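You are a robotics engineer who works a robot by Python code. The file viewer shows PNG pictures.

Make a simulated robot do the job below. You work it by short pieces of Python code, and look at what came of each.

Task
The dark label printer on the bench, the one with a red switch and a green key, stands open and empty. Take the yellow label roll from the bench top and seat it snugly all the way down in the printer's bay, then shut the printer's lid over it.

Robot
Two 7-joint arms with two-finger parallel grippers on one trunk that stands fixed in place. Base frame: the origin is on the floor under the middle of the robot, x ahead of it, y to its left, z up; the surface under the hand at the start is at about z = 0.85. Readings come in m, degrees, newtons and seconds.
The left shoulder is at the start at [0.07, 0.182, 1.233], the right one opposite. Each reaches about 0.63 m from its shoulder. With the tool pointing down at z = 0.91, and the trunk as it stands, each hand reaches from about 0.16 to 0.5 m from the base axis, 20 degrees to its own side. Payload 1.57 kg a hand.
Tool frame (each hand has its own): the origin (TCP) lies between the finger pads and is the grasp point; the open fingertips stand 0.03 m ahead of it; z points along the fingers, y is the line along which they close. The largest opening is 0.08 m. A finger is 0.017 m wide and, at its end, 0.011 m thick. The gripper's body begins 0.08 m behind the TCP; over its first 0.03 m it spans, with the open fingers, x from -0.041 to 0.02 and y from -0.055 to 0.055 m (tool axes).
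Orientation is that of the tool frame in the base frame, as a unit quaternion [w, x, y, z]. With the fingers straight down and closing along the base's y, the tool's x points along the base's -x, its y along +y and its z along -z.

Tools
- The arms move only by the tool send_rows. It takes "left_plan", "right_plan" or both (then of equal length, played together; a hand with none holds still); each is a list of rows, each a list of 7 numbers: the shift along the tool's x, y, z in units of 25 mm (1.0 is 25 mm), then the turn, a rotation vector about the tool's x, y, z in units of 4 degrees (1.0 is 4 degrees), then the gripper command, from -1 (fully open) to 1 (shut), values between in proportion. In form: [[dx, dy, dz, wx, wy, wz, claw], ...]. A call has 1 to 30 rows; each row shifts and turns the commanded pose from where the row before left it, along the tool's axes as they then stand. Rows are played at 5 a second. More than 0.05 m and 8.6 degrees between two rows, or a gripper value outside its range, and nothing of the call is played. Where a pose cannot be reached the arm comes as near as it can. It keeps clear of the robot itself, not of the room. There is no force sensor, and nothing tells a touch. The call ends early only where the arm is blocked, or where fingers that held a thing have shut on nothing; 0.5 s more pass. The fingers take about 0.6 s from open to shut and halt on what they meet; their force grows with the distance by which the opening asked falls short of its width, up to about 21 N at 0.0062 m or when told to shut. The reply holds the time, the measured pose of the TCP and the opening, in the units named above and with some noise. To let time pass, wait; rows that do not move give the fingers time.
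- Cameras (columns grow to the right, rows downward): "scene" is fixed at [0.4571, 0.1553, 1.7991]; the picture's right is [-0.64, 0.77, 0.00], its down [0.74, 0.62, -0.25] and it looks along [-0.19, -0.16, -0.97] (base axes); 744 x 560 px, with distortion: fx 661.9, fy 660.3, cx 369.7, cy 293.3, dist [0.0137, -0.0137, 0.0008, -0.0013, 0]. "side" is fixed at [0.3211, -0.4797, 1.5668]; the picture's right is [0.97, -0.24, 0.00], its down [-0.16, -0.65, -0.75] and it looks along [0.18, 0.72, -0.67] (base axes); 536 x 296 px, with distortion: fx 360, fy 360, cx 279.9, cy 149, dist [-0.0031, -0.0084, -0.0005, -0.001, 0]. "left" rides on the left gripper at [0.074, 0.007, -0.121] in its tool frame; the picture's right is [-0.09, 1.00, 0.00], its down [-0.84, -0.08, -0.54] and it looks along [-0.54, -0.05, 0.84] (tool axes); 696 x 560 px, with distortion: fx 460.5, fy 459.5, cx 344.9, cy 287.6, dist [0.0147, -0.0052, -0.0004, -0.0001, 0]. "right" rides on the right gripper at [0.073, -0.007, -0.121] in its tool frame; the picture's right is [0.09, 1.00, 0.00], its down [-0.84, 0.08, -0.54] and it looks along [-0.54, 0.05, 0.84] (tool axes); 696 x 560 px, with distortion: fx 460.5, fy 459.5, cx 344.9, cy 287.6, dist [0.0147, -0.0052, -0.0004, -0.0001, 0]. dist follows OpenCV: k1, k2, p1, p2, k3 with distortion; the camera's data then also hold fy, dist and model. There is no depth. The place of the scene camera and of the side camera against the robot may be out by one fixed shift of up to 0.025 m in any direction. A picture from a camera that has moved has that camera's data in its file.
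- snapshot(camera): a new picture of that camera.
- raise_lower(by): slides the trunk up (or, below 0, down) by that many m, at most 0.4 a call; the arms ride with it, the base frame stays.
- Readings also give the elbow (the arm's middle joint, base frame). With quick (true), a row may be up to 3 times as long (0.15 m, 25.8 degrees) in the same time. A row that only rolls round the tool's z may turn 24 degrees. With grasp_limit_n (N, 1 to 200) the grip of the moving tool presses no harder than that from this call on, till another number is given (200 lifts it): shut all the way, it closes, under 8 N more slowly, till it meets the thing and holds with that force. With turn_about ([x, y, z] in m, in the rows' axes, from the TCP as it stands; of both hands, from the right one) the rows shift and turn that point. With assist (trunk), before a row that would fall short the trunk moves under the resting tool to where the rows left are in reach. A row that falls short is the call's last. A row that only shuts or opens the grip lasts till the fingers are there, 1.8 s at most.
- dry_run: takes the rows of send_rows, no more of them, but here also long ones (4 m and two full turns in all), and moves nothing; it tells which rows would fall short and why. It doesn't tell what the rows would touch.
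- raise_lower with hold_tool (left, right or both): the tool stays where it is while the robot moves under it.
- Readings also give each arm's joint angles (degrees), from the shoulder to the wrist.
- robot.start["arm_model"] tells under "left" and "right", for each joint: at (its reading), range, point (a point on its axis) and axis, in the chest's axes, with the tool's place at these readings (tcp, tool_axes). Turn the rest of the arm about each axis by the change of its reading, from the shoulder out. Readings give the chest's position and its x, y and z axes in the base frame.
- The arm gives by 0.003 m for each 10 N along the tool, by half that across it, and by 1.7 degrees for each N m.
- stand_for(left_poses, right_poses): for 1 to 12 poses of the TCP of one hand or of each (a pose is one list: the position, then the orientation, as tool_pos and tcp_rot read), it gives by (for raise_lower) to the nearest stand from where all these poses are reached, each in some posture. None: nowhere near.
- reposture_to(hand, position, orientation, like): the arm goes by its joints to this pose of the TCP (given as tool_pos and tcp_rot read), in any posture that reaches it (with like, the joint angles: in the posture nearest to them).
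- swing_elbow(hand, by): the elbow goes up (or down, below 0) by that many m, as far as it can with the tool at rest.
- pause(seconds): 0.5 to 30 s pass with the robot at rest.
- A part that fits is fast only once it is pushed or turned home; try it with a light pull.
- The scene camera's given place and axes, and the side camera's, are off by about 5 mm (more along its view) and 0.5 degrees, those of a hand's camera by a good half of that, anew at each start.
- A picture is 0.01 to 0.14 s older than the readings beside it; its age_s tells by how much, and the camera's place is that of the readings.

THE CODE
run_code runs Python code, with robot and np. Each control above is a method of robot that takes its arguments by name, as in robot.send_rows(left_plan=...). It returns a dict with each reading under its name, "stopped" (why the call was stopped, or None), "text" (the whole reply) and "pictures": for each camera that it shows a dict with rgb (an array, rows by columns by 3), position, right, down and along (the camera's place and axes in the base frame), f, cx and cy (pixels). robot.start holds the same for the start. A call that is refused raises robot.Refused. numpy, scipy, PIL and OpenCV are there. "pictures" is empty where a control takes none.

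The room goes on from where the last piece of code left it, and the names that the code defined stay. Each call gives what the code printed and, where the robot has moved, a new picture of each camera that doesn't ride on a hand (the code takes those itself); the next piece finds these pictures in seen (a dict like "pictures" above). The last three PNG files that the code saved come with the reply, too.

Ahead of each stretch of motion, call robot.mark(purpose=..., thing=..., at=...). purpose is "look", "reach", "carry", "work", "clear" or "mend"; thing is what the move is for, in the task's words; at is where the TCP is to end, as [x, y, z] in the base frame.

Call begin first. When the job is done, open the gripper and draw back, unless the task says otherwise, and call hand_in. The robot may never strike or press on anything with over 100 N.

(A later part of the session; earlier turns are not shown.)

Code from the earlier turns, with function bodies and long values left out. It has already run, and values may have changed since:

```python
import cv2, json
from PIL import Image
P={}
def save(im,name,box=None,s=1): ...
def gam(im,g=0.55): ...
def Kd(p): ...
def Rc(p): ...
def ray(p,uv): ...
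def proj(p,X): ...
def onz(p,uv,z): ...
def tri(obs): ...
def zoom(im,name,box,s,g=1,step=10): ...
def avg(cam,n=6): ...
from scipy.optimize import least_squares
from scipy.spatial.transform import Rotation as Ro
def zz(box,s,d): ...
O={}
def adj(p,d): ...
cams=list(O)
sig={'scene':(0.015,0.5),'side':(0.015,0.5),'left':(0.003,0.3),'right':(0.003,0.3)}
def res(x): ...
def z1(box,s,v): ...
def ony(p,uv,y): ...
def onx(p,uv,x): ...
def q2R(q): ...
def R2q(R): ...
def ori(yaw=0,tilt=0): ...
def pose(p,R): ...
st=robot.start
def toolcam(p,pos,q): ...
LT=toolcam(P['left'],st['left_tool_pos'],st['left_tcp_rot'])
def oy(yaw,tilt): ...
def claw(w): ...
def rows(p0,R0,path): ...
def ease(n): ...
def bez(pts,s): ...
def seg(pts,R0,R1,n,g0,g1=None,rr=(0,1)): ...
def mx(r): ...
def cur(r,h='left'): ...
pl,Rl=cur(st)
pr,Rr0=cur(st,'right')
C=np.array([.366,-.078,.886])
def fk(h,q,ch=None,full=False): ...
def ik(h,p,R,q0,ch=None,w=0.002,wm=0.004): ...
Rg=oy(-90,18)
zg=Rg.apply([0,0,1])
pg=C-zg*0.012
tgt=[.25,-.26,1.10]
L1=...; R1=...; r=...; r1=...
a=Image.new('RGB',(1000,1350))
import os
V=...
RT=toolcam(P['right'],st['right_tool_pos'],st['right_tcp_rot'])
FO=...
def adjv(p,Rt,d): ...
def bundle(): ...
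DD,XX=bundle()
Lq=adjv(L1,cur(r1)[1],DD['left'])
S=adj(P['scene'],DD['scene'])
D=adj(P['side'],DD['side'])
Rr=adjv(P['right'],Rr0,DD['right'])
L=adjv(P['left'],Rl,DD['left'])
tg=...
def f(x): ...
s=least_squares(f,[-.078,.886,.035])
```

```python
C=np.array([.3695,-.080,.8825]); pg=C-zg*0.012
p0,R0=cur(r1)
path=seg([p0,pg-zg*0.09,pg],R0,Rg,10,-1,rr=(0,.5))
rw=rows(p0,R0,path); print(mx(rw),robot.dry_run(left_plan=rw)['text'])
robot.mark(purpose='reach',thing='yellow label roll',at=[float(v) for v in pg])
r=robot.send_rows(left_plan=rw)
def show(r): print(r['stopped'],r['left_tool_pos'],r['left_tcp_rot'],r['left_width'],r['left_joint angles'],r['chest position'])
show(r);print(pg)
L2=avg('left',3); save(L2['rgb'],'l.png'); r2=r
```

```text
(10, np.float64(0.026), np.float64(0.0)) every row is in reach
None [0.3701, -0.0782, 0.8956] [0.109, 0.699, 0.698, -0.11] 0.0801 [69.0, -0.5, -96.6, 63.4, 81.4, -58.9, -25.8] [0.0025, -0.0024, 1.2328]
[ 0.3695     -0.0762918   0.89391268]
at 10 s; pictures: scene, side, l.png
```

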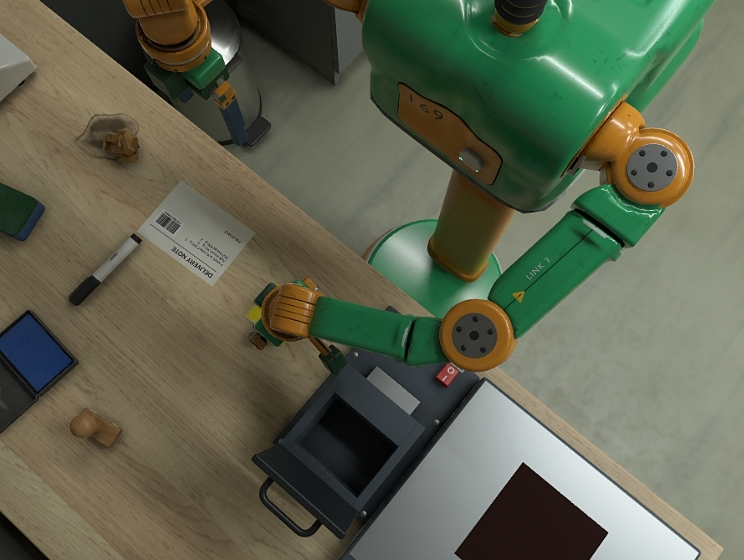

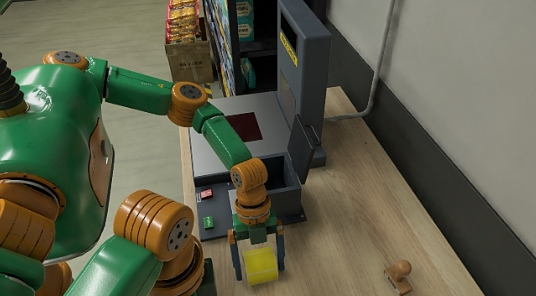

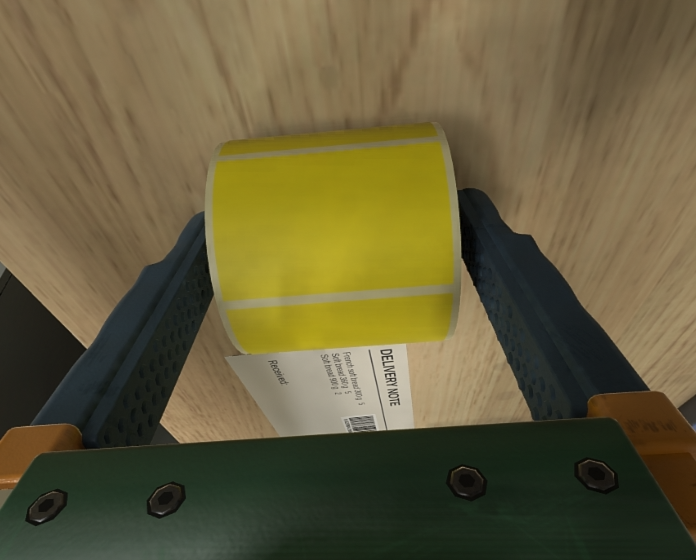

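```python
def meas(n=12,h='left'):
    rs=[robot.snapshot(camera='side') for _ in range(n)]
    return np.mean([x[h+'_tool_pos'] for x in rs],0),Ro.concatenate([q2R(x[h+'_tcp_rot']) for x in rs]).mean(),np.std([x[h+'_tool_pos'] for x in rs],0)
try:
    m=meas();print(m[0],R2q(m[1]),m[2])
except Exception as e: print('no readings',e)
r=robot.send_rows(left_plan=[[0,0,0,0,0,0,1]]); show(r); r3=r
L3=avg('left',3); zoom(L3['rgb'],'l.png',(180,100,500,380),3.5)
zoom(L2['rgb'],'m.png',(180,100,500,380),3.5)
```

```text
no readings 'left_tool_pos'
None [0.3701, -0.0794, 0.8937] [0.107, 0.699, 0.699, -0.109] 0.0639 [69.0, -0.8, -96.5, 62.9, 81.7, -59.2, -26.2] [0.0028, -0.0027, 1.2328]
at 11 s; pictures: scene, side, l.png, m.png
```

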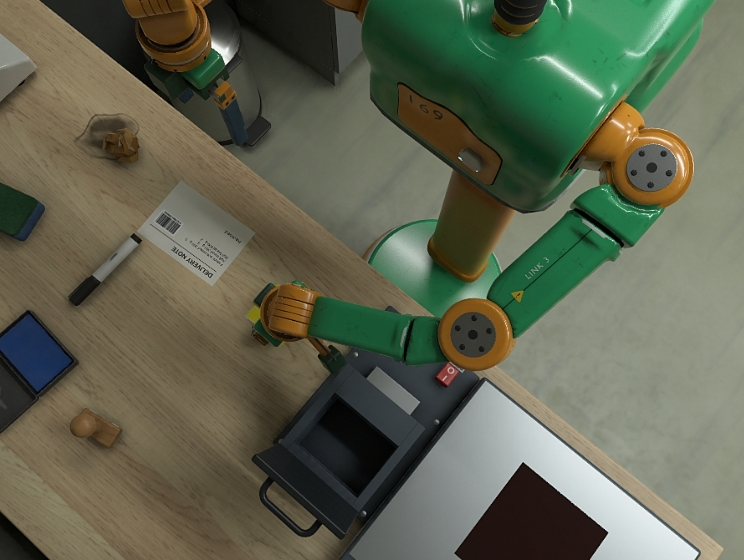

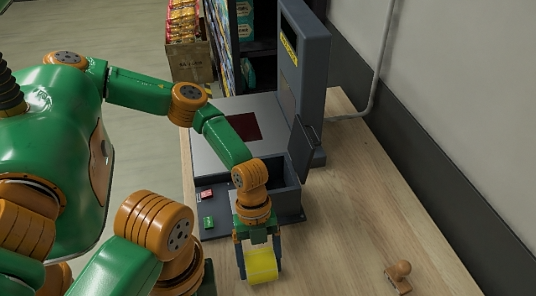

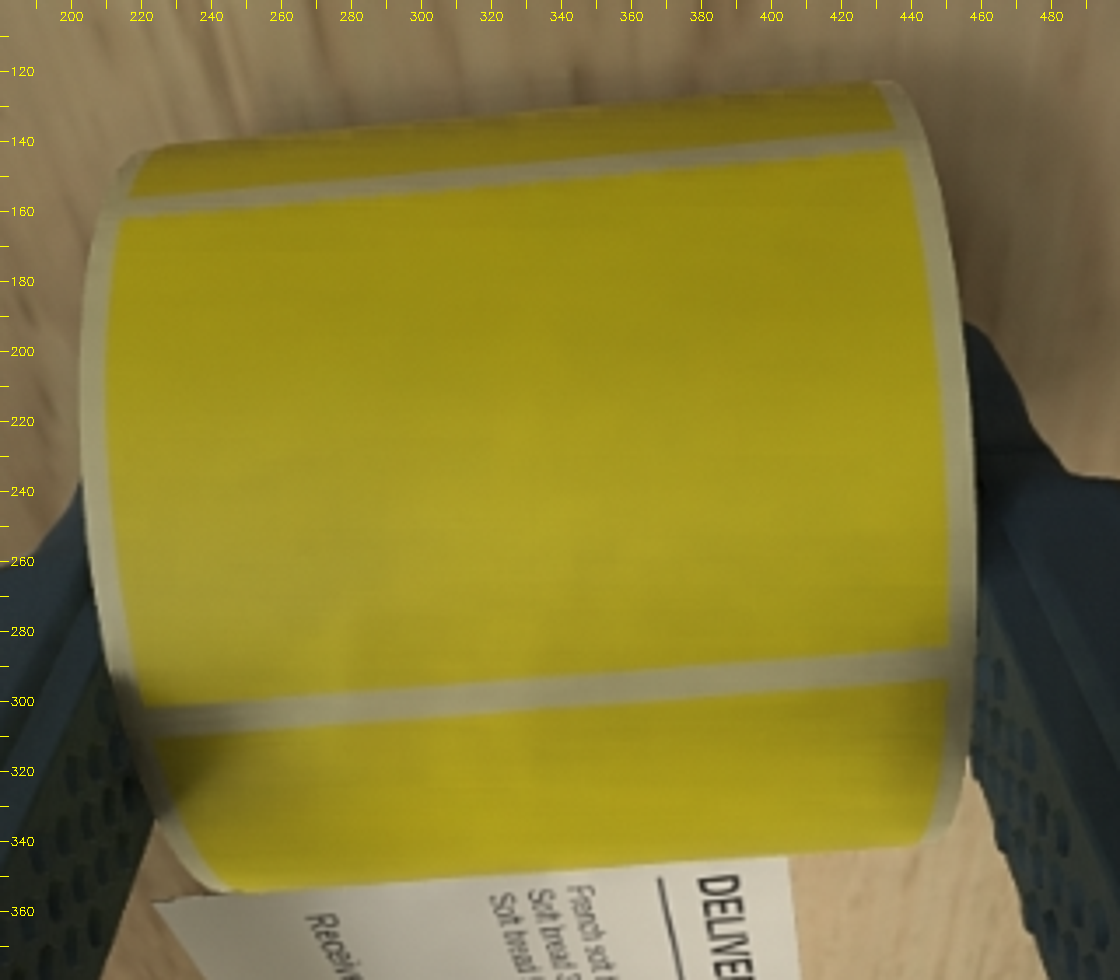

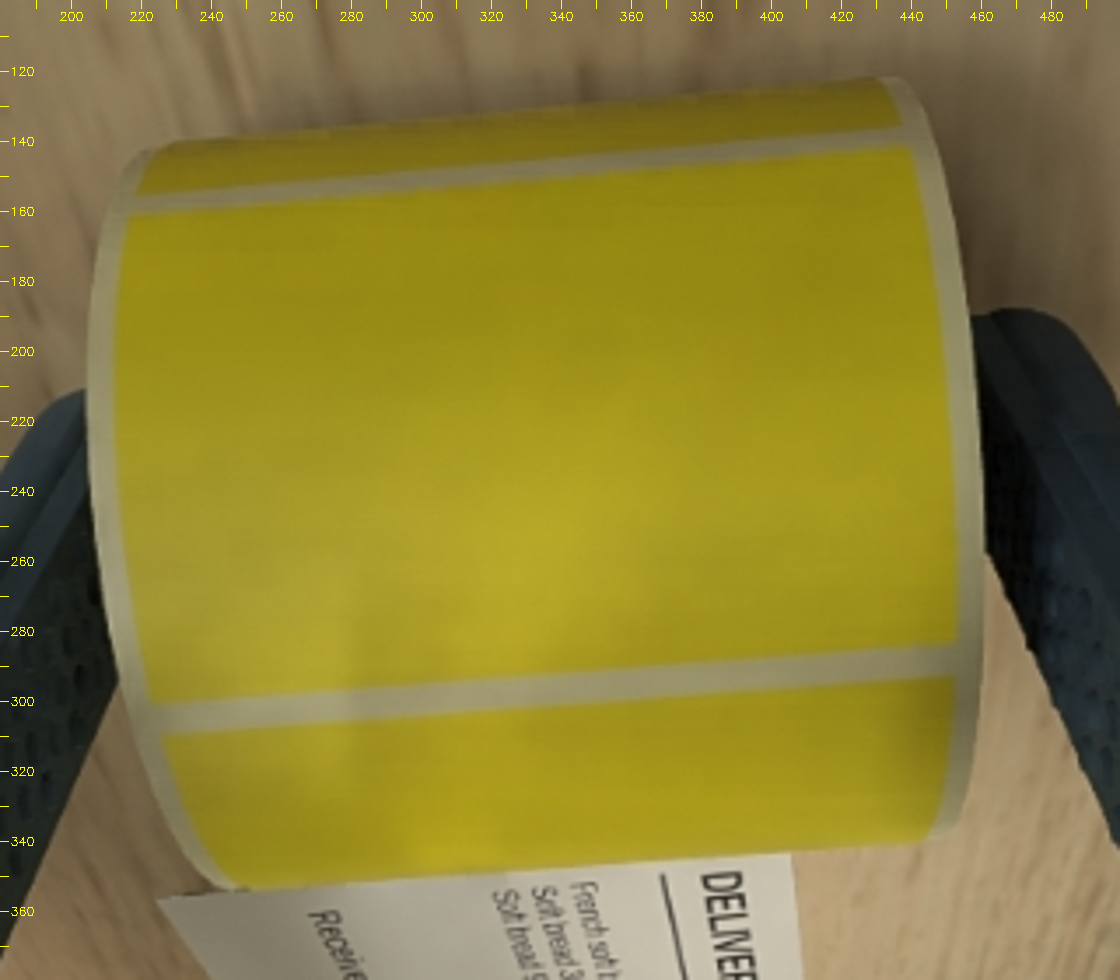

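```python
LTq=adj(LT,DD['left'])
def rollInTool(top,bot,rad=.035):
    def f(x):
        out=[]
        for uv in (top,bot):
            o,v=ray(LTq,uv);v2=v[[0,2]]/np.linalg.norm(v[[0,2]]);dd=x-o[[0,2]]; out.append(abs(dd[0]*v2[1]-dd[1]*v2[0])-rad)
        return out
    return least_squares(f,[0,.012]).x
print(rollInTool(z1((180,100),3.5,(520,112)),z1((180,100),3.5,(580,869))))
p3,R3=cur(r3); print(R3.inv().apply(C-(p3+cur(r2)[0])/2))
print('stripe ends',ony(LTq,z1((180,100),3.5,(122,726)),-.0325),ony(LTq,z1((180,100),3.5,(977,660)),.0325))
# box on the hand (right hand, start picture)
print('box',ony(D,(244,85.5),-.044-.03)-pr, ony(D,(244,85.5),-.044-.02)-pr)
for z in (.11,.13,.15): print(onz(S,z1((125,170),5,(487,138)),pr[2]+z)-pr,onz(S,z1((125,170),5,(665,330)),pr[2]+z)-pr,onz(S,z1((125,170),5,(632,205)),pr[2]+z)-pr)
print('floor',ony(L,z1((40,40),3,(378,591)),0.0632),ony(D,z1((225,105),9,(523,660)),0.1687),onx(Rr,z1((380,0),3,(215,719)),0.4855))
print('lid top R',tri([(S,z1((240,350),6,(97,630))),(D,z1((225,105),9,(790,395))),(Rr,z1((400,260),7,(270,815)))]))
print('lid top L',tri([(S,z1((240,350),6,(632,1105))),(D,z1((225,105),9,(640,88))),(L,z1((40,40),3,(648,1075)))]))
Rb=oy(0,12); zb=Rb.apply([0,0,1]); B=np.array([.445,.116,.903]); pb=B-Rb.apply([.002,0,.012])
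pov=pb+[0,0,.105]
path=seg([p3,p3+[0,.025,.15],[.39,.0,1.05],pov+[0,0,.05],pov],R3,Rb,24,1,rr=(.06,.9))
rw=rows(p3,R3,path+seg([pov,pb],Rb,Rb,5,1)); print(mx(rw),robot.dry_run(left_plan=rw)['text'])
for p_,R_,g in path: print(np.round(p_+R_.apply([.002,0,.012]),3))
```

```text
[0.00033838 0.01421106]
[ 0.00252318 -0.00056553  0.01194723]
stripe ends [ 0.00244081 -0.0325     -0.02195506] [ 0.00204598  0.0325     -0.02128098]
box [ 0.03628511 -0.03        0.08956668] [ 0.03764863 -0.02        0.0832854 ]
[ 0.04073678 -0.01518061  0.11      ] [0.04628194 0.02626193 0.11      ] [0.03465271 0.00897408 0.11      ]
[ 0.04419805 -0.00625397  0.13      ] [0.04950719 0.03342468 0.13      ] [0.03837293 0.01687263 0.13      ]
[0.04765931 0.00267266 0.15      ] [0.05273244 0.04058742 0.15      ] [0.04209314 0.02477118 0.15      ]
floor [0.48469543 0.0632     0.86773912] [0.48437261 0.1687     0.86779266] [0.4855     0.09599557 0.86574719]
lid top R (array([0.51654779, 0.05253262, 1.06846478]), [array([ 0.1, -0.4]), array([0.1, 0.4]), array([1.1, 1. ])])
lid top L (array([0.51675919, 0.18064644, 1.06722168]), [array([0.3, 0.2]), array([ 0.3, -0.2]), array([-0.7, -0.8])])
(29, np.float64(0.032), np.float64(7.0)) every row is in reach
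[ 0.37  -0.081  0.884]
[ 0.37  -0.079  0.892]
[ 0.37  -0.077  0.903]
[ 0.371 -0.074  0.918]
[ 0.371 -0.069  0.935]
[ 0.373 -0.062  0.953]
[ 0.375 -0.054  0.97 ]
[ 0.378 -0.044  0.987]
[ 0.383 -0.031  1.001]
[ 0.388 -0.017  1.013]
[ 3.940e-01 -1.000e-03  1.023e+00]
[0.401 0.017 1.03 ]
[0.409 0.035 1.034]
[0.416 0.052 1.037]
[0.424 0.068 1.037]
[0.43  0.082 1.036]
[0.435 0.094 1.033]
[0.439 0.103 1.029]
[0.442 0.109 1.025]
[0.444 0.113 1.02 ]
[0.445 0.115 1.015]
[0.445 0.116 1.011]
[0.445 0.116 1.009]
[0.445 0.116 1.008]
at 11 s; pictures: scene, side
```

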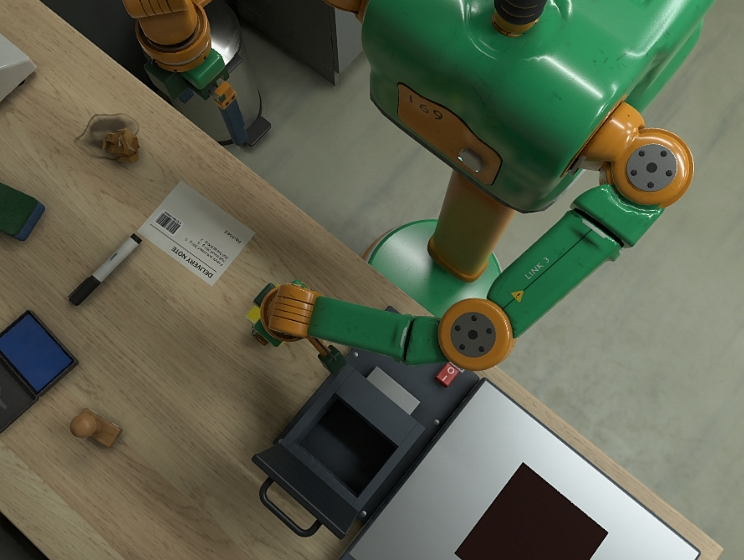

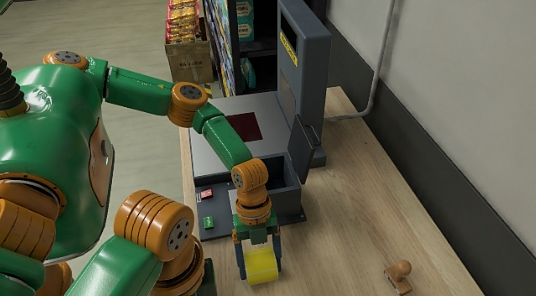

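```python
OFF=np.array([.001,0,.0135]); pb=B-Rb.apply(OFF); pov=pb+[0,0,.102]
pc=(p3+cur(r2)[0])/2; Rc0=Rg
path=seg([pc,pc+[0,.025,.15],[.39,.0,1.05],pov+[0,0,.05],pov],Rc0,Rb,22,1,rr=(.06,.9))
robot.mark(purpose='carry',thing='yellow label roll',at=[float(v) for v in pb])
r=robot.send_rows(left_plan=rows(pc,Rc0,path)); show(r); print(pov,R2q(Rb)); r4=r
L4=avg('left',6); zoom(L4['rgb'],'l.png',(0,0,696,560),1.8,0.7,step=20)
D4=avg('side',6); zoom(D4['rgb'],'m.png',(215,85,335,235),7,0.7)
```

```text
None [0.4429, 0.1184, 1.0176] [0.103, -0.001, 0.995, 0.0] 0.0639 [90.5, 31.2, -92.8, 88.5, 80.3, -80.9, 58.4] [0.0027, -0.0015, 1.2329]
[0.44317134 0.116      1.0184129 ] [0.10452846326765348, 0.0, 0.9945218953682734, 0.0]
at 16 s; pictures: scene, side, l.png, m.png
```

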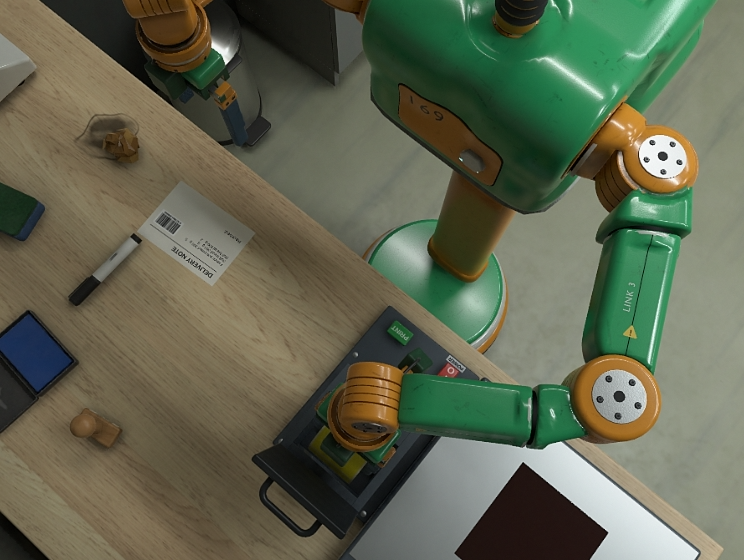

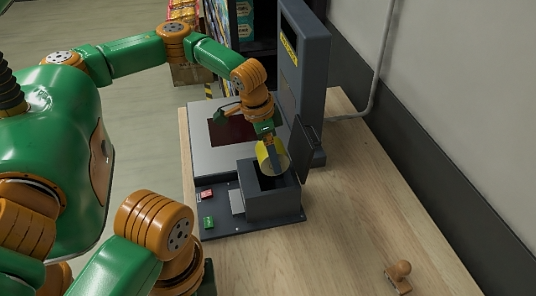

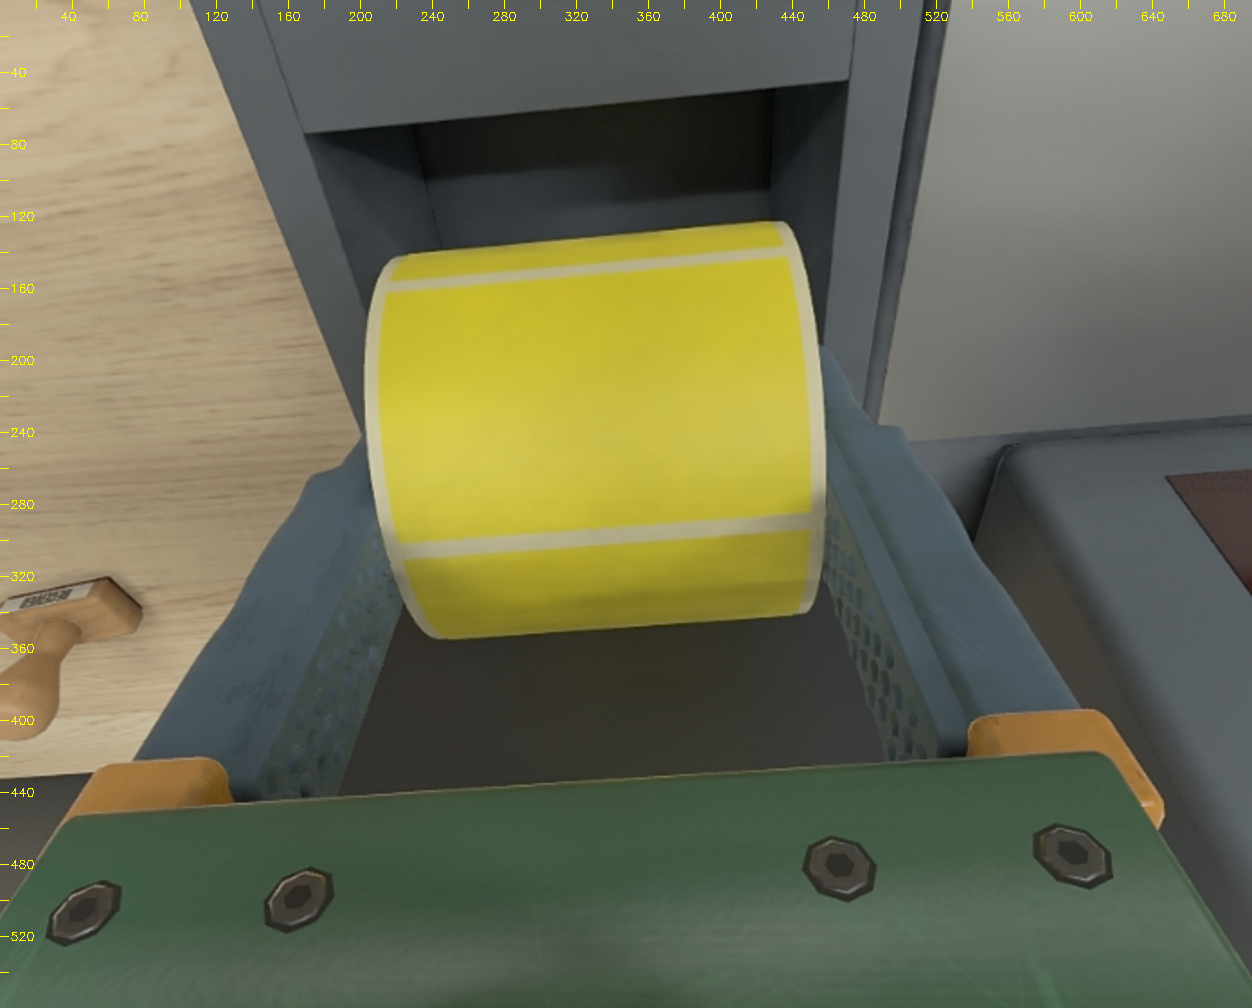

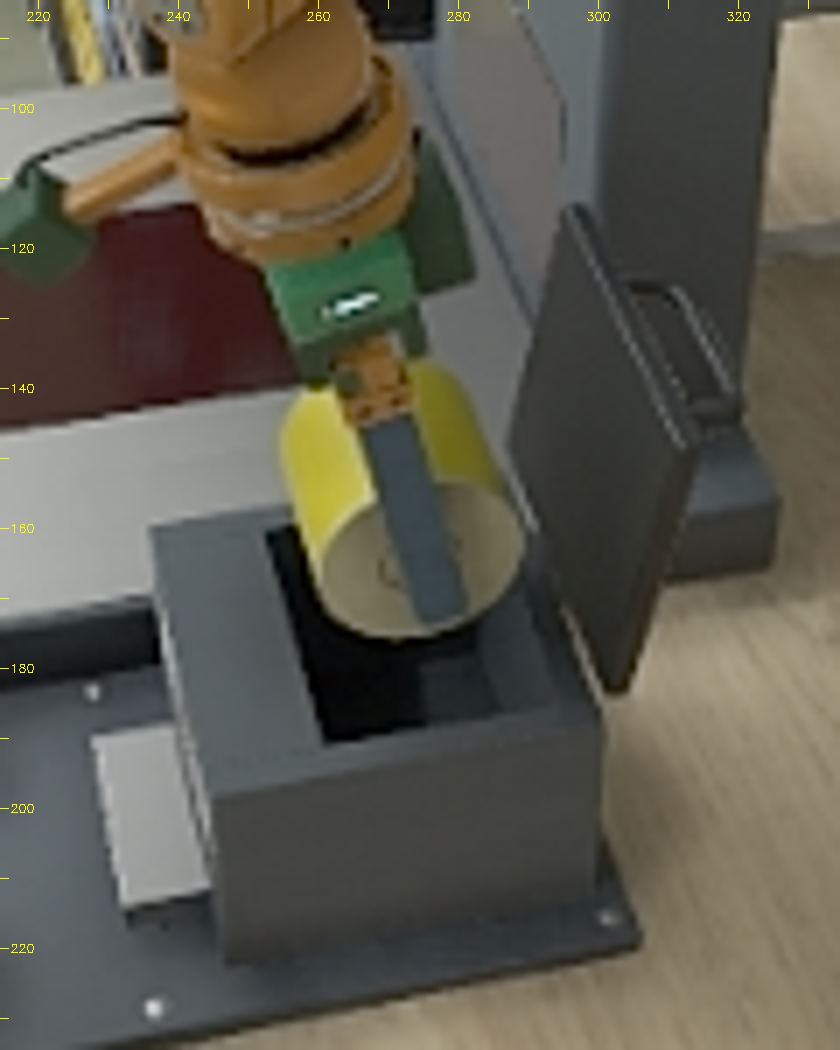

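```python
p4,R4=cur(r4)
Lq4=adjv(L4,R4,DD['left'])
a=z1((0,0),1.8,(304,133));b=z1((0,0),1.8,(849,79))
print(onz(Lq4,a,.9513),onz(Lq4,b,.9513))
print('floor',ony(Lq4,z1((0,0),1.8,(441,245)),.063),ony(Lq4,z1((0,0),1.8,(771,190)),.1687))
print('cam in tool',R4.inv().apply(L4['position']-p4), R3.inv().apply(L3['position']-p3), cur(r1)[1].inv().apply(L1['position']-cur(r1)[0]))
print([robot.snapshot(camera='left')['pictures']['left']['position'] for _ in range(3)])
print('roll face from side',ony(D,z1((215,85),7,(320,570)),.085),ony(D,z1((215,85),7,(527,548)),.085))
V.append(('left',L4,R4,dict(iFR=a,iFL=b)))
V.append(('left',L2,cur(r2)[1],zz((180,100),3.5,dict(kF=(131,723),kB=(983,657),pFL=(157,898)))))
DD,XX=bundle()
S4=avg('scene',4); zoom(S4['rgb'],'m.png',(240,350,440,550),6,0.6)
print('tcp from cam',L4['position']-R4.apply([.074,.007,-.121]))
```

```text
[0.40577263 0.0631465  0.9513    ] [0.4059619  0.16998356 0.9513    ]
floor [0.47172466 0.063      0.86623446] [0.46038218 0.1687     0.87421073]
cam in tool [ 0.07351502  0.00787107 -0.12072025] [ 0.07538884  0.00608971 -0.12269168] [ 0.07330707  0.00732496 -0.12207669]
[array([0.3462, 0.1261, 1.1207]), array([0.3462, 0.1261, 1.1207]), array([0.3462, 0.1261, 1.1207])]
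roll face from side [0.4090791  0.085      1.01090678] [0.47770409 0.085      1.00524347]
32.94105942187462 [0.00822995 0.04127933 0.03074484]
scene [-0.0091 -0.0043  0.015 ] [ 0.4   0.14 -0.03]
left [-0.0033  0.0013 -0.0029] [-0.22 -0.1  -0.1 ]
right [ 0.0025 -0.0035 -0.0005] [-0.08 -0.19 -0.24]
side [-0.0137 -0.001   0.0111] [-0.26 -0.54 -0.04]
iBL [0.4849 0.1693 0.9538]
iBR [0.4858 0.0641 0.9523]
iFL [0.4042 0.1692 0.9534]
iFR [0.4042 0.0635 0.9535]
kB [ 0.4022 -0.0678  0.9143]
kF [ 0.3373 -0.0675  0.9147]
oBL [0.4967 0.1809 0.9531]
oBR [0.4964 0.0521 0.9536]
oFL [0.365  0.1808 0.9527]
oFR [0.3645 0.0513 0.9528]
pBL [ 0.3968 -0.1929  0.8486]
pBR [ 0.4071 -0.3414  0.8484]
pFL [ 0.2918 -0.2     0.8481]
pFR [ 0.3022 -0.349   0.8478]
sBL [0.4996 0.1911 0.8614]
sBR [0.4991 0.0399 0.8639]
sFL [0.339  0.1912 0.8615]
sFR [0.3387 0.0408 0.8616]
tL [0.3334 0.1562 0.874 ]
tR [0.3336 0.076  0.8735]
tcp from cam [0.44343027 0.11927209 1.01742534]
at 16 s; pictures: m.png
```

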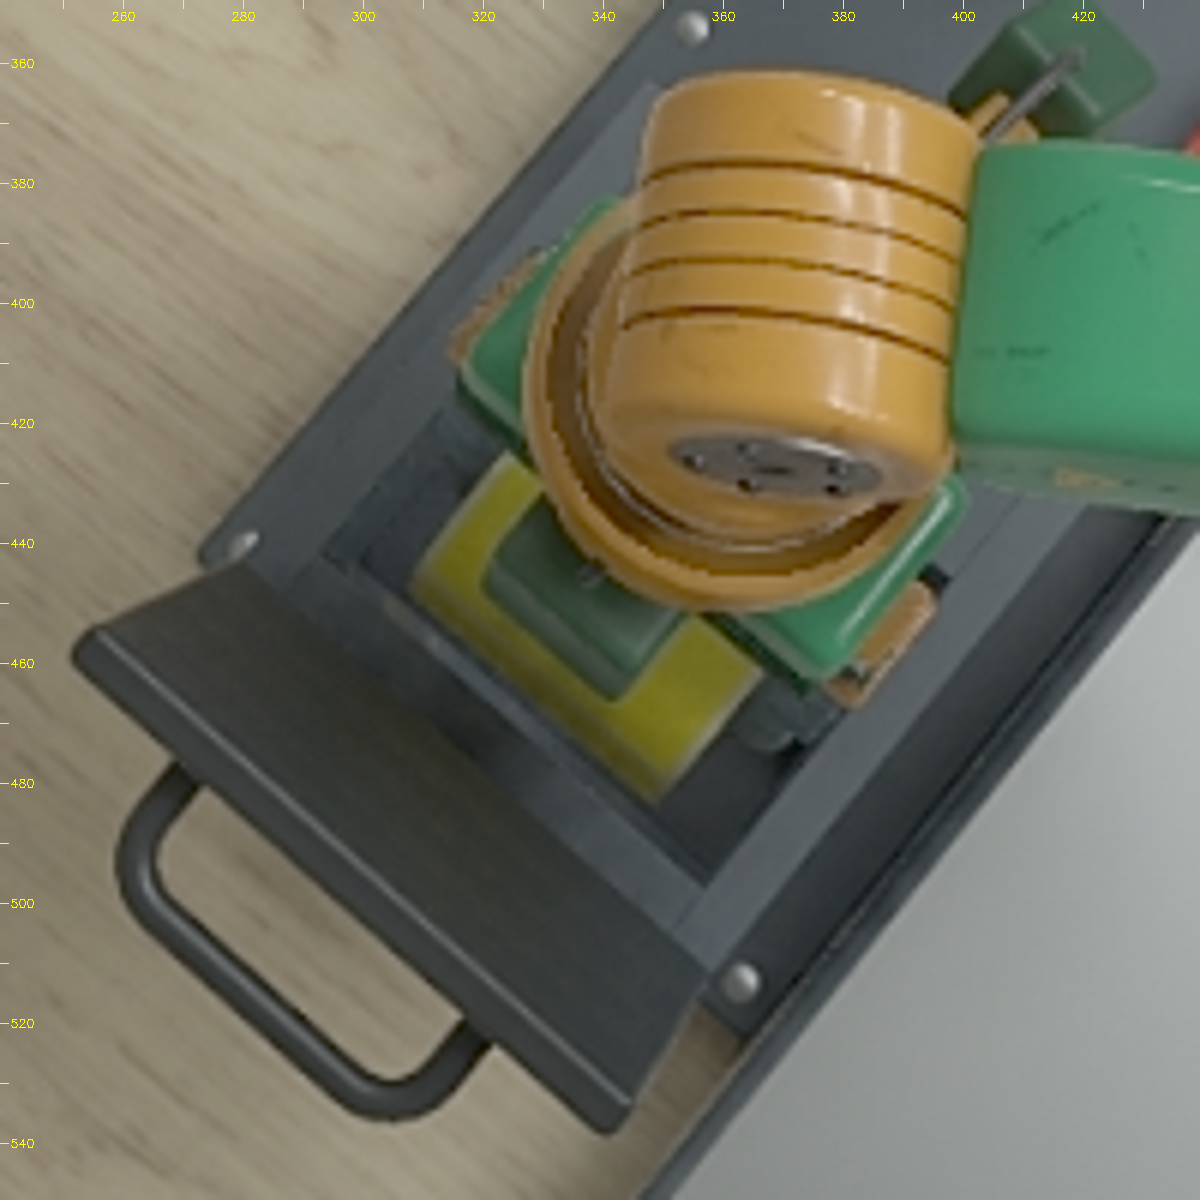

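```python
S=adj(P['scene'],DD['scene']);D=adj(P['side'],DD['side']);Rr=adjv(P['right'],Rr0,DD['right']);L=adjv(P['left'],Rl,DD['left']);LTq=adj(LT,DD['left'])
print(onz(S,z1((240,350),6,(410,588)),1.006),onz(S,z1((240,350),6,(660,803)),1.006))
print('floor',ony(L,z1((40,40),3,(378,591)),0.0638),ony(D,z1((225,105),9,(523,660)),0.1692))
def tcp(r):
    R=cur(r)[1]; c=robot.snapshot(camera='left')['pictures']['left']
    return 0.5*(np.array(c['position'])-R.apply([.0738,.0072,-.1213]))+0.5*cur(r)[0],R
p0,R0=tcp(r4)
pb=np.array([.4433,.1165,.915])
path=seg([p0,pb+[0,0,.085],pb+[0,0,.07],pb+[0,0,.015],pb],R0,Rb,12,1,rr=(0,.3))
robot.mark(purpose='carry',thing='yellow label roll',at=[float(v) for v in pb])
r=robot.send_rows(left_plan=rows(p0,R0,path)); show(r); r5=r; print(tcp(r)[0])
L5=avg('left',4); zoom(L5['rgb'],'l.png',(0,0,696,560),1.8,0.7,step=20)
D5=avg('side',4); zoom(D5['rgb'],'m.png',(215,85,335,235),7,0.7)
```

```text
[0.47697815 0.08698023 1.006     ] [0.47646276 0.15144136 1.006     ]
floor [0.48402343 0.0638     0.86989744] [0.48410219 0.1692     0.86995744]
None [0.4439, 0.1136, 0.9148] [0.103, 0.0, 0.995, -0.001] 0.0639 [77.2, 26.6, -99.6, 79.2, 70.6, -66.3, 58.8] [0.0026, -0.0013, 1.233]
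[0.44469035 0.11398699 0.91435193]
at 18 s; pictures: scene, side, l.png, m.png
```

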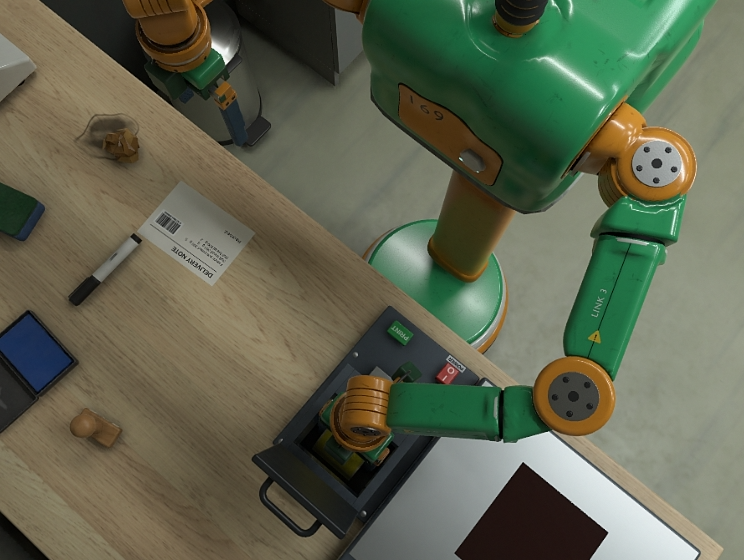

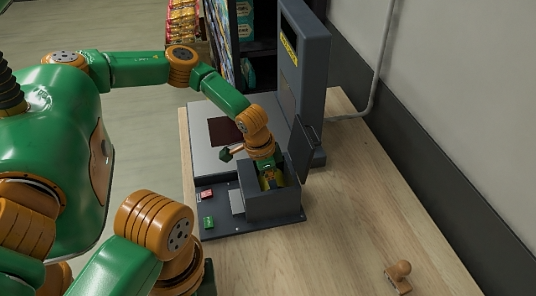

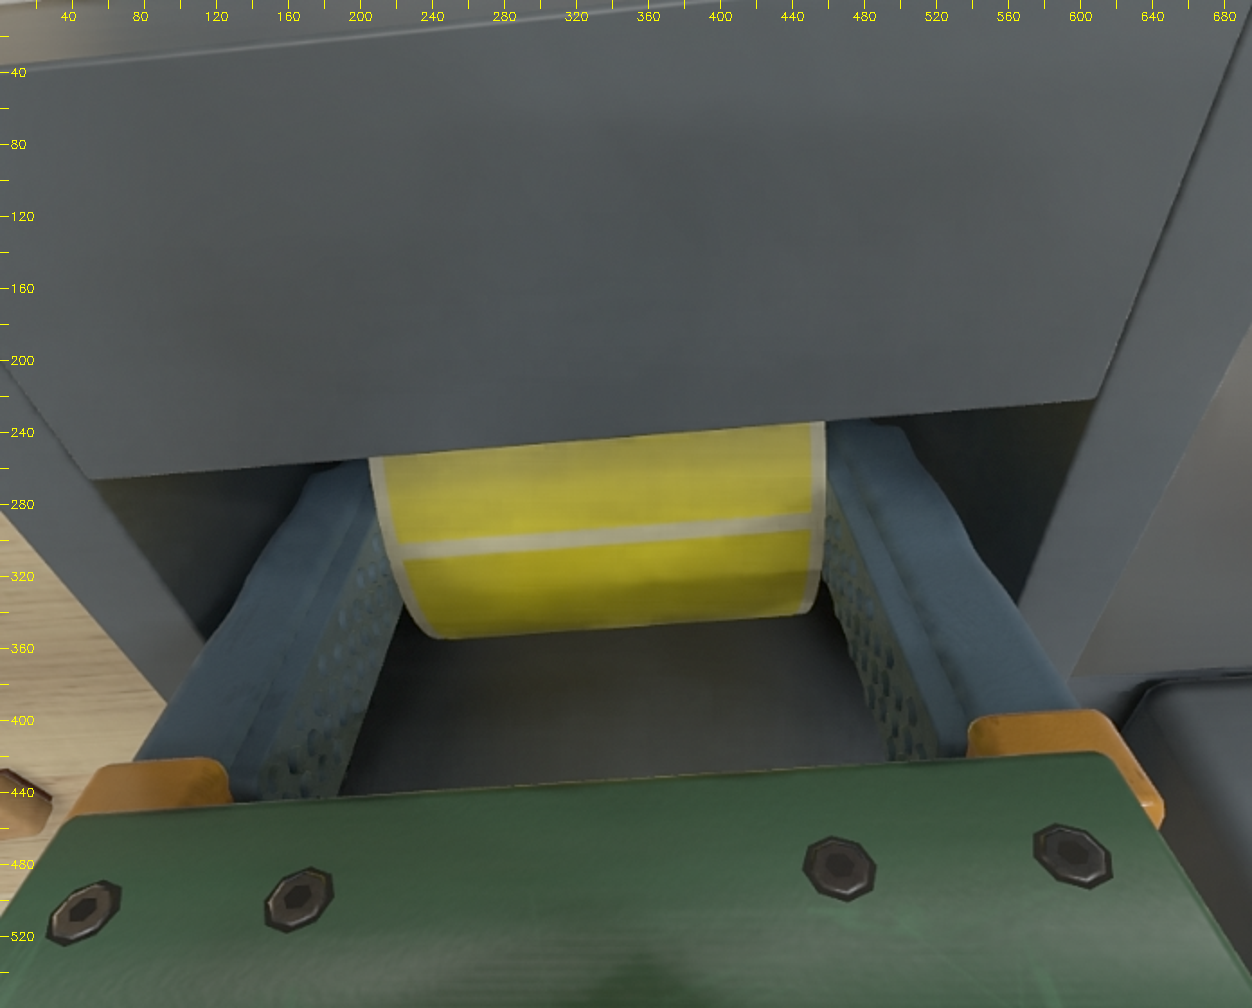

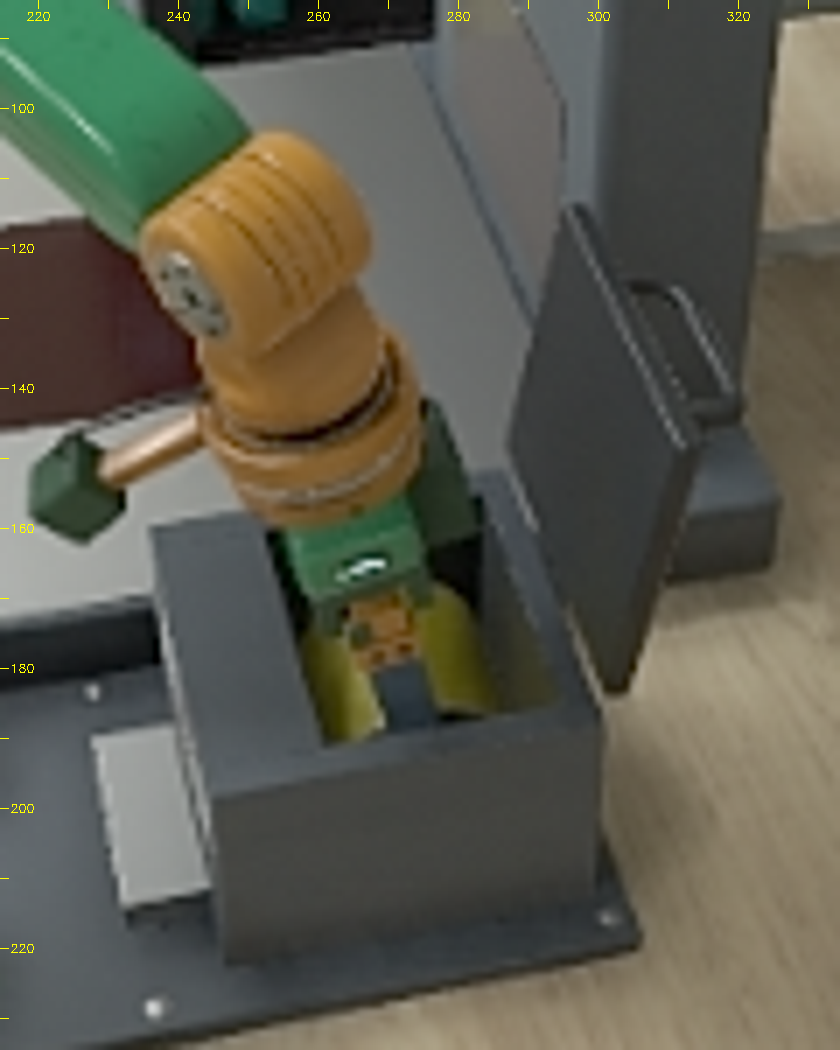

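```python
R5=cur(r5)[1]
a=z1((0,0),1.8,(91,480));b=z1((0,0),1.8,(1097,398))
V.append(('left',L5,R5,dict(iFR=a,iFL=b)))
DD,XX=bundle()
S=adj(P['scene'],DD['scene']);D=adj(P['side'],DD['side']);Rr=adjv(P['right'],Rr0,DD['right']);L=adjv(P['left'],Rl,DD['left']);LTq=adj(LT,DD['left'])
print('floor',ony(L,z1((40,40),3,(378,591)),XX['iFR'][1]),ony(D,z1((225,105),9,(523,660)),XX['iFL'][1]),onx(Rr,z1((380,0),3,(215,719)),XX['iBL'][0]),onx(L,z1((40,40),3,(590,576)),XX['iBL'][0]))
off=rollInTool(z1((180,100),3.5,(520,112)),z1((180,100),3.5,(580,869)));print(off,tcp(r5)[0]+R5.apply([off[0],0,off[1]]))
def shift(A,Bb,box):
    g=lambda p:np.asarray(p['rgb'],np.float32)[box[1]:box[3],box[0]:box[2]]
    f=lambda a:(a[...,1]-a[...,2])/(a[...,1]+5)
    return cv2.phaseCorrelate(f(g(A)),f(g(Bb)))
def stripe(p):
    a=np.asarray(p['rgb'],float)[285:312,320:340].mean(1); w=a[:,2]/a[:,1]; w=np.clip(w-np.median(w)-.05,0,None); return 285+(w*np.arange(len(w))).sum()/w.sum()
print(stripe(L3),stripe(L4),stripe(L5))
```

```text
36.97601902458989 [0.00825184 0.04135744 0.03079247]
scene [-0.0092 -0.004   0.0157] [ 0.37  0.1  -0.12]
left [-0.0028  0.0016 -0.0029] [-0.17 -0.25 -0.06]
right [ 0.0029 -0.0034 -0.0007] [-0.04 -0.26 -0.18]
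side [-0.0145 -0.0012  0.0117] [-0.27 -0.59 -0.11]
iBL [0.4856 0.1691 0.9538]
iBR [0.4863 0.0638 0.9524]
iFL [0.4048 0.169  0.9534]
iFR [0.4046 0.0633 0.9534]
kB [ 0.4025 -0.068   0.9142]
kF [ 0.3375 -0.0677  0.9146]
oBL [0.4974 0.1807 0.9532]
oBR [0.4969 0.0518 0.9537]
oFL [0.3656 0.1808 0.9525]
oFR [0.3649 0.0512 0.9528]
pBL [ 0.3969 -0.1931  0.8491]
pBR [ 0.4071 -0.3416  0.8492]
pFL [ 0.2919 -0.2002  0.8486]
pFR [ 0.3021 -0.349   0.8487]
sBL [0.5004 0.1909 0.8616]
sBR [0.4997 0.0395 0.864 ]
sFL [0.3396 0.1912 0.8613]
sFR [0.3392 0.0406 0.8615]
tL [0.334  0.1561 0.8739]
tR [0.3341 0.0759 0.8734]
floor [0.48472676 0.06329441 0.86991518] [0.48481042 0.16903626 0.86988189] [0.48560588 0.09598686 0.86784907] [0.48560588 0.13553953 0.87021716]
[0.00104096 0.01297929] [0.44633014 0.11396096 0.90143466]
297.88779696354635 297.96197027000005 297.92321288214384
at 18 s; pictures: none, as the robot has not moved
```

```python
p0,R0=tcp(r5)
robot.mark(purpose='work',thing='yellow label roll',at=[float(v) for v in p0+[0,.002,-.004]])
r=robot.send_rows(left_plan=rows(p0,R0,[(p0+[-.0005,.002,-.001],R0,1),(p0+[-.0005,.002,-.0025],R0,1),(p0+[-.0005,.002,-.004],R0,1)])); show(r); r6=r
L6=avg('left',4); print(L6['position']-L5['position'],stripe(L6))
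zoom(L6['rgb'],'l.png',(0,0,696,560),1.8,0.7,step=20)
```

```text
None [0.4429, 0.1167, 0.9137] [0.104, 0.0, 0.995, 0.0] 0.0639 [76.9, 27.0, -99.7, 79.3, 70.2, -65.9, 58.6] [0.0022, -0.0004, 1.2327]
[-1.9e-03  2.4e-03  1.0e-04] 297.9197553585784
at 19 s; pictures: scene, side, l.png
```

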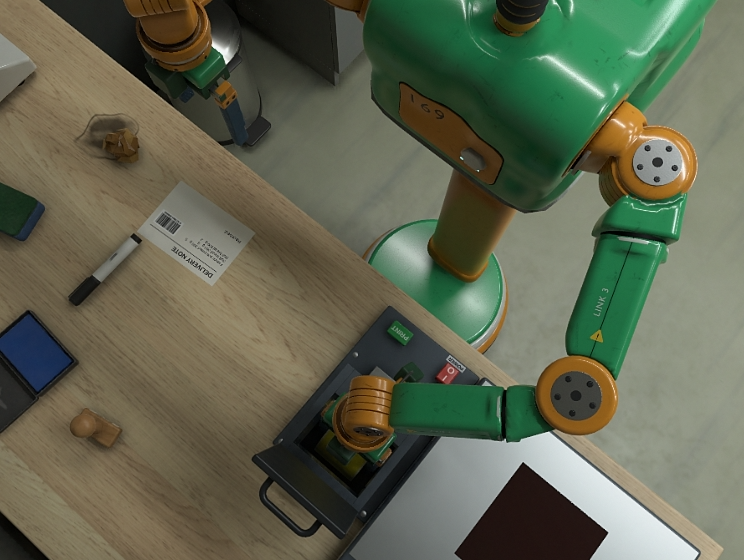

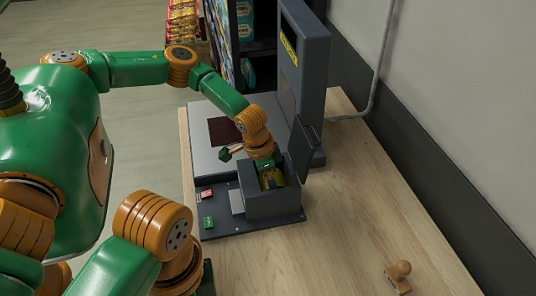

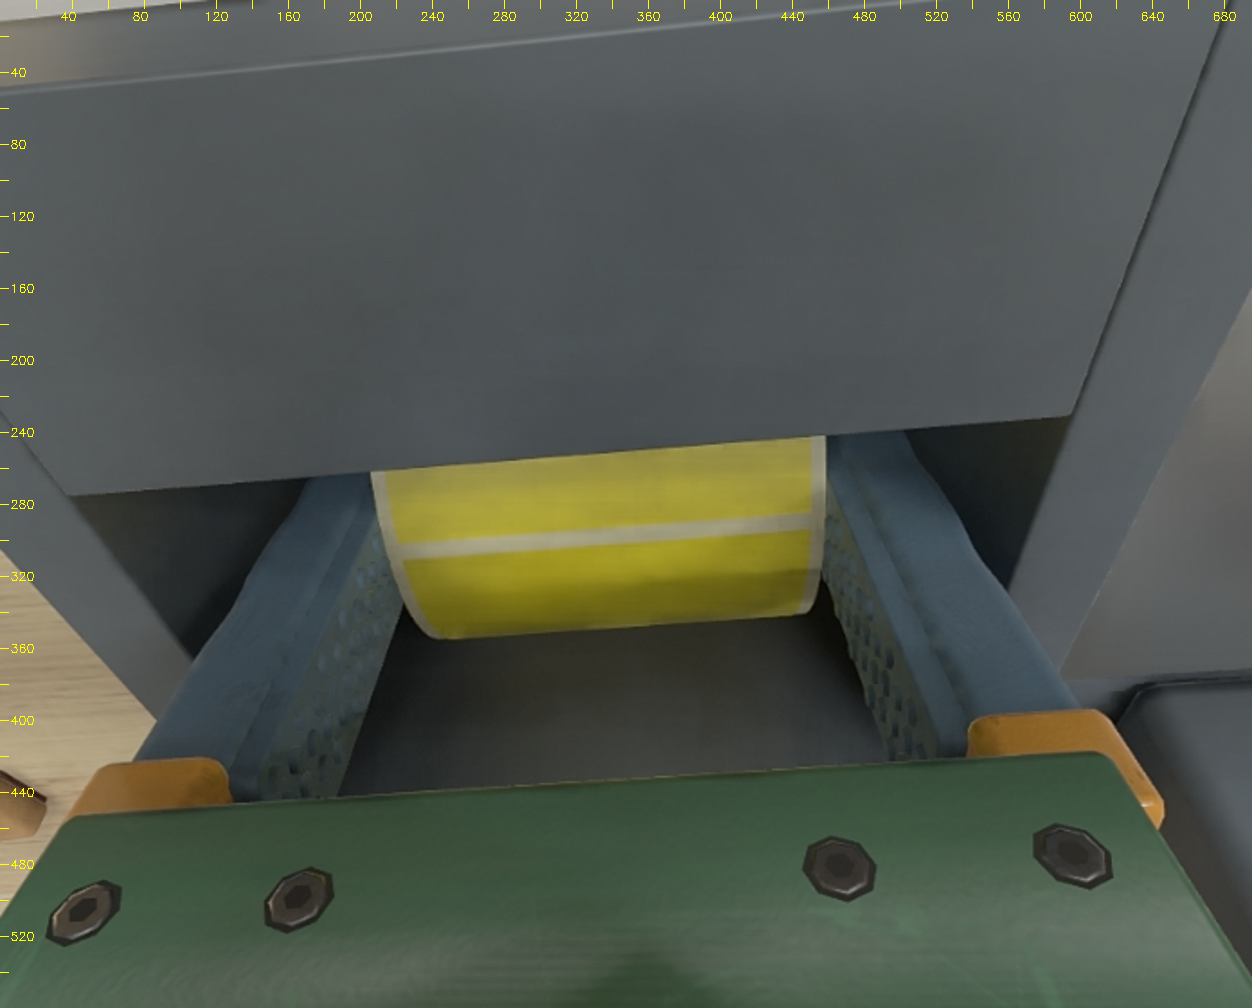

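```python
zoom(P['scene']['rgb'],'a.png',(245,435,365,545),10,0.6)
zoom(P['left']['rgb'],'b.png',(150,265,290,430),7,0.6)
zoom(P['side']['rgb'],'c.png',(278,108,328,195),13,0.6)
```

```text
at 19 s; pictures: a.png, b.png, c.png
```

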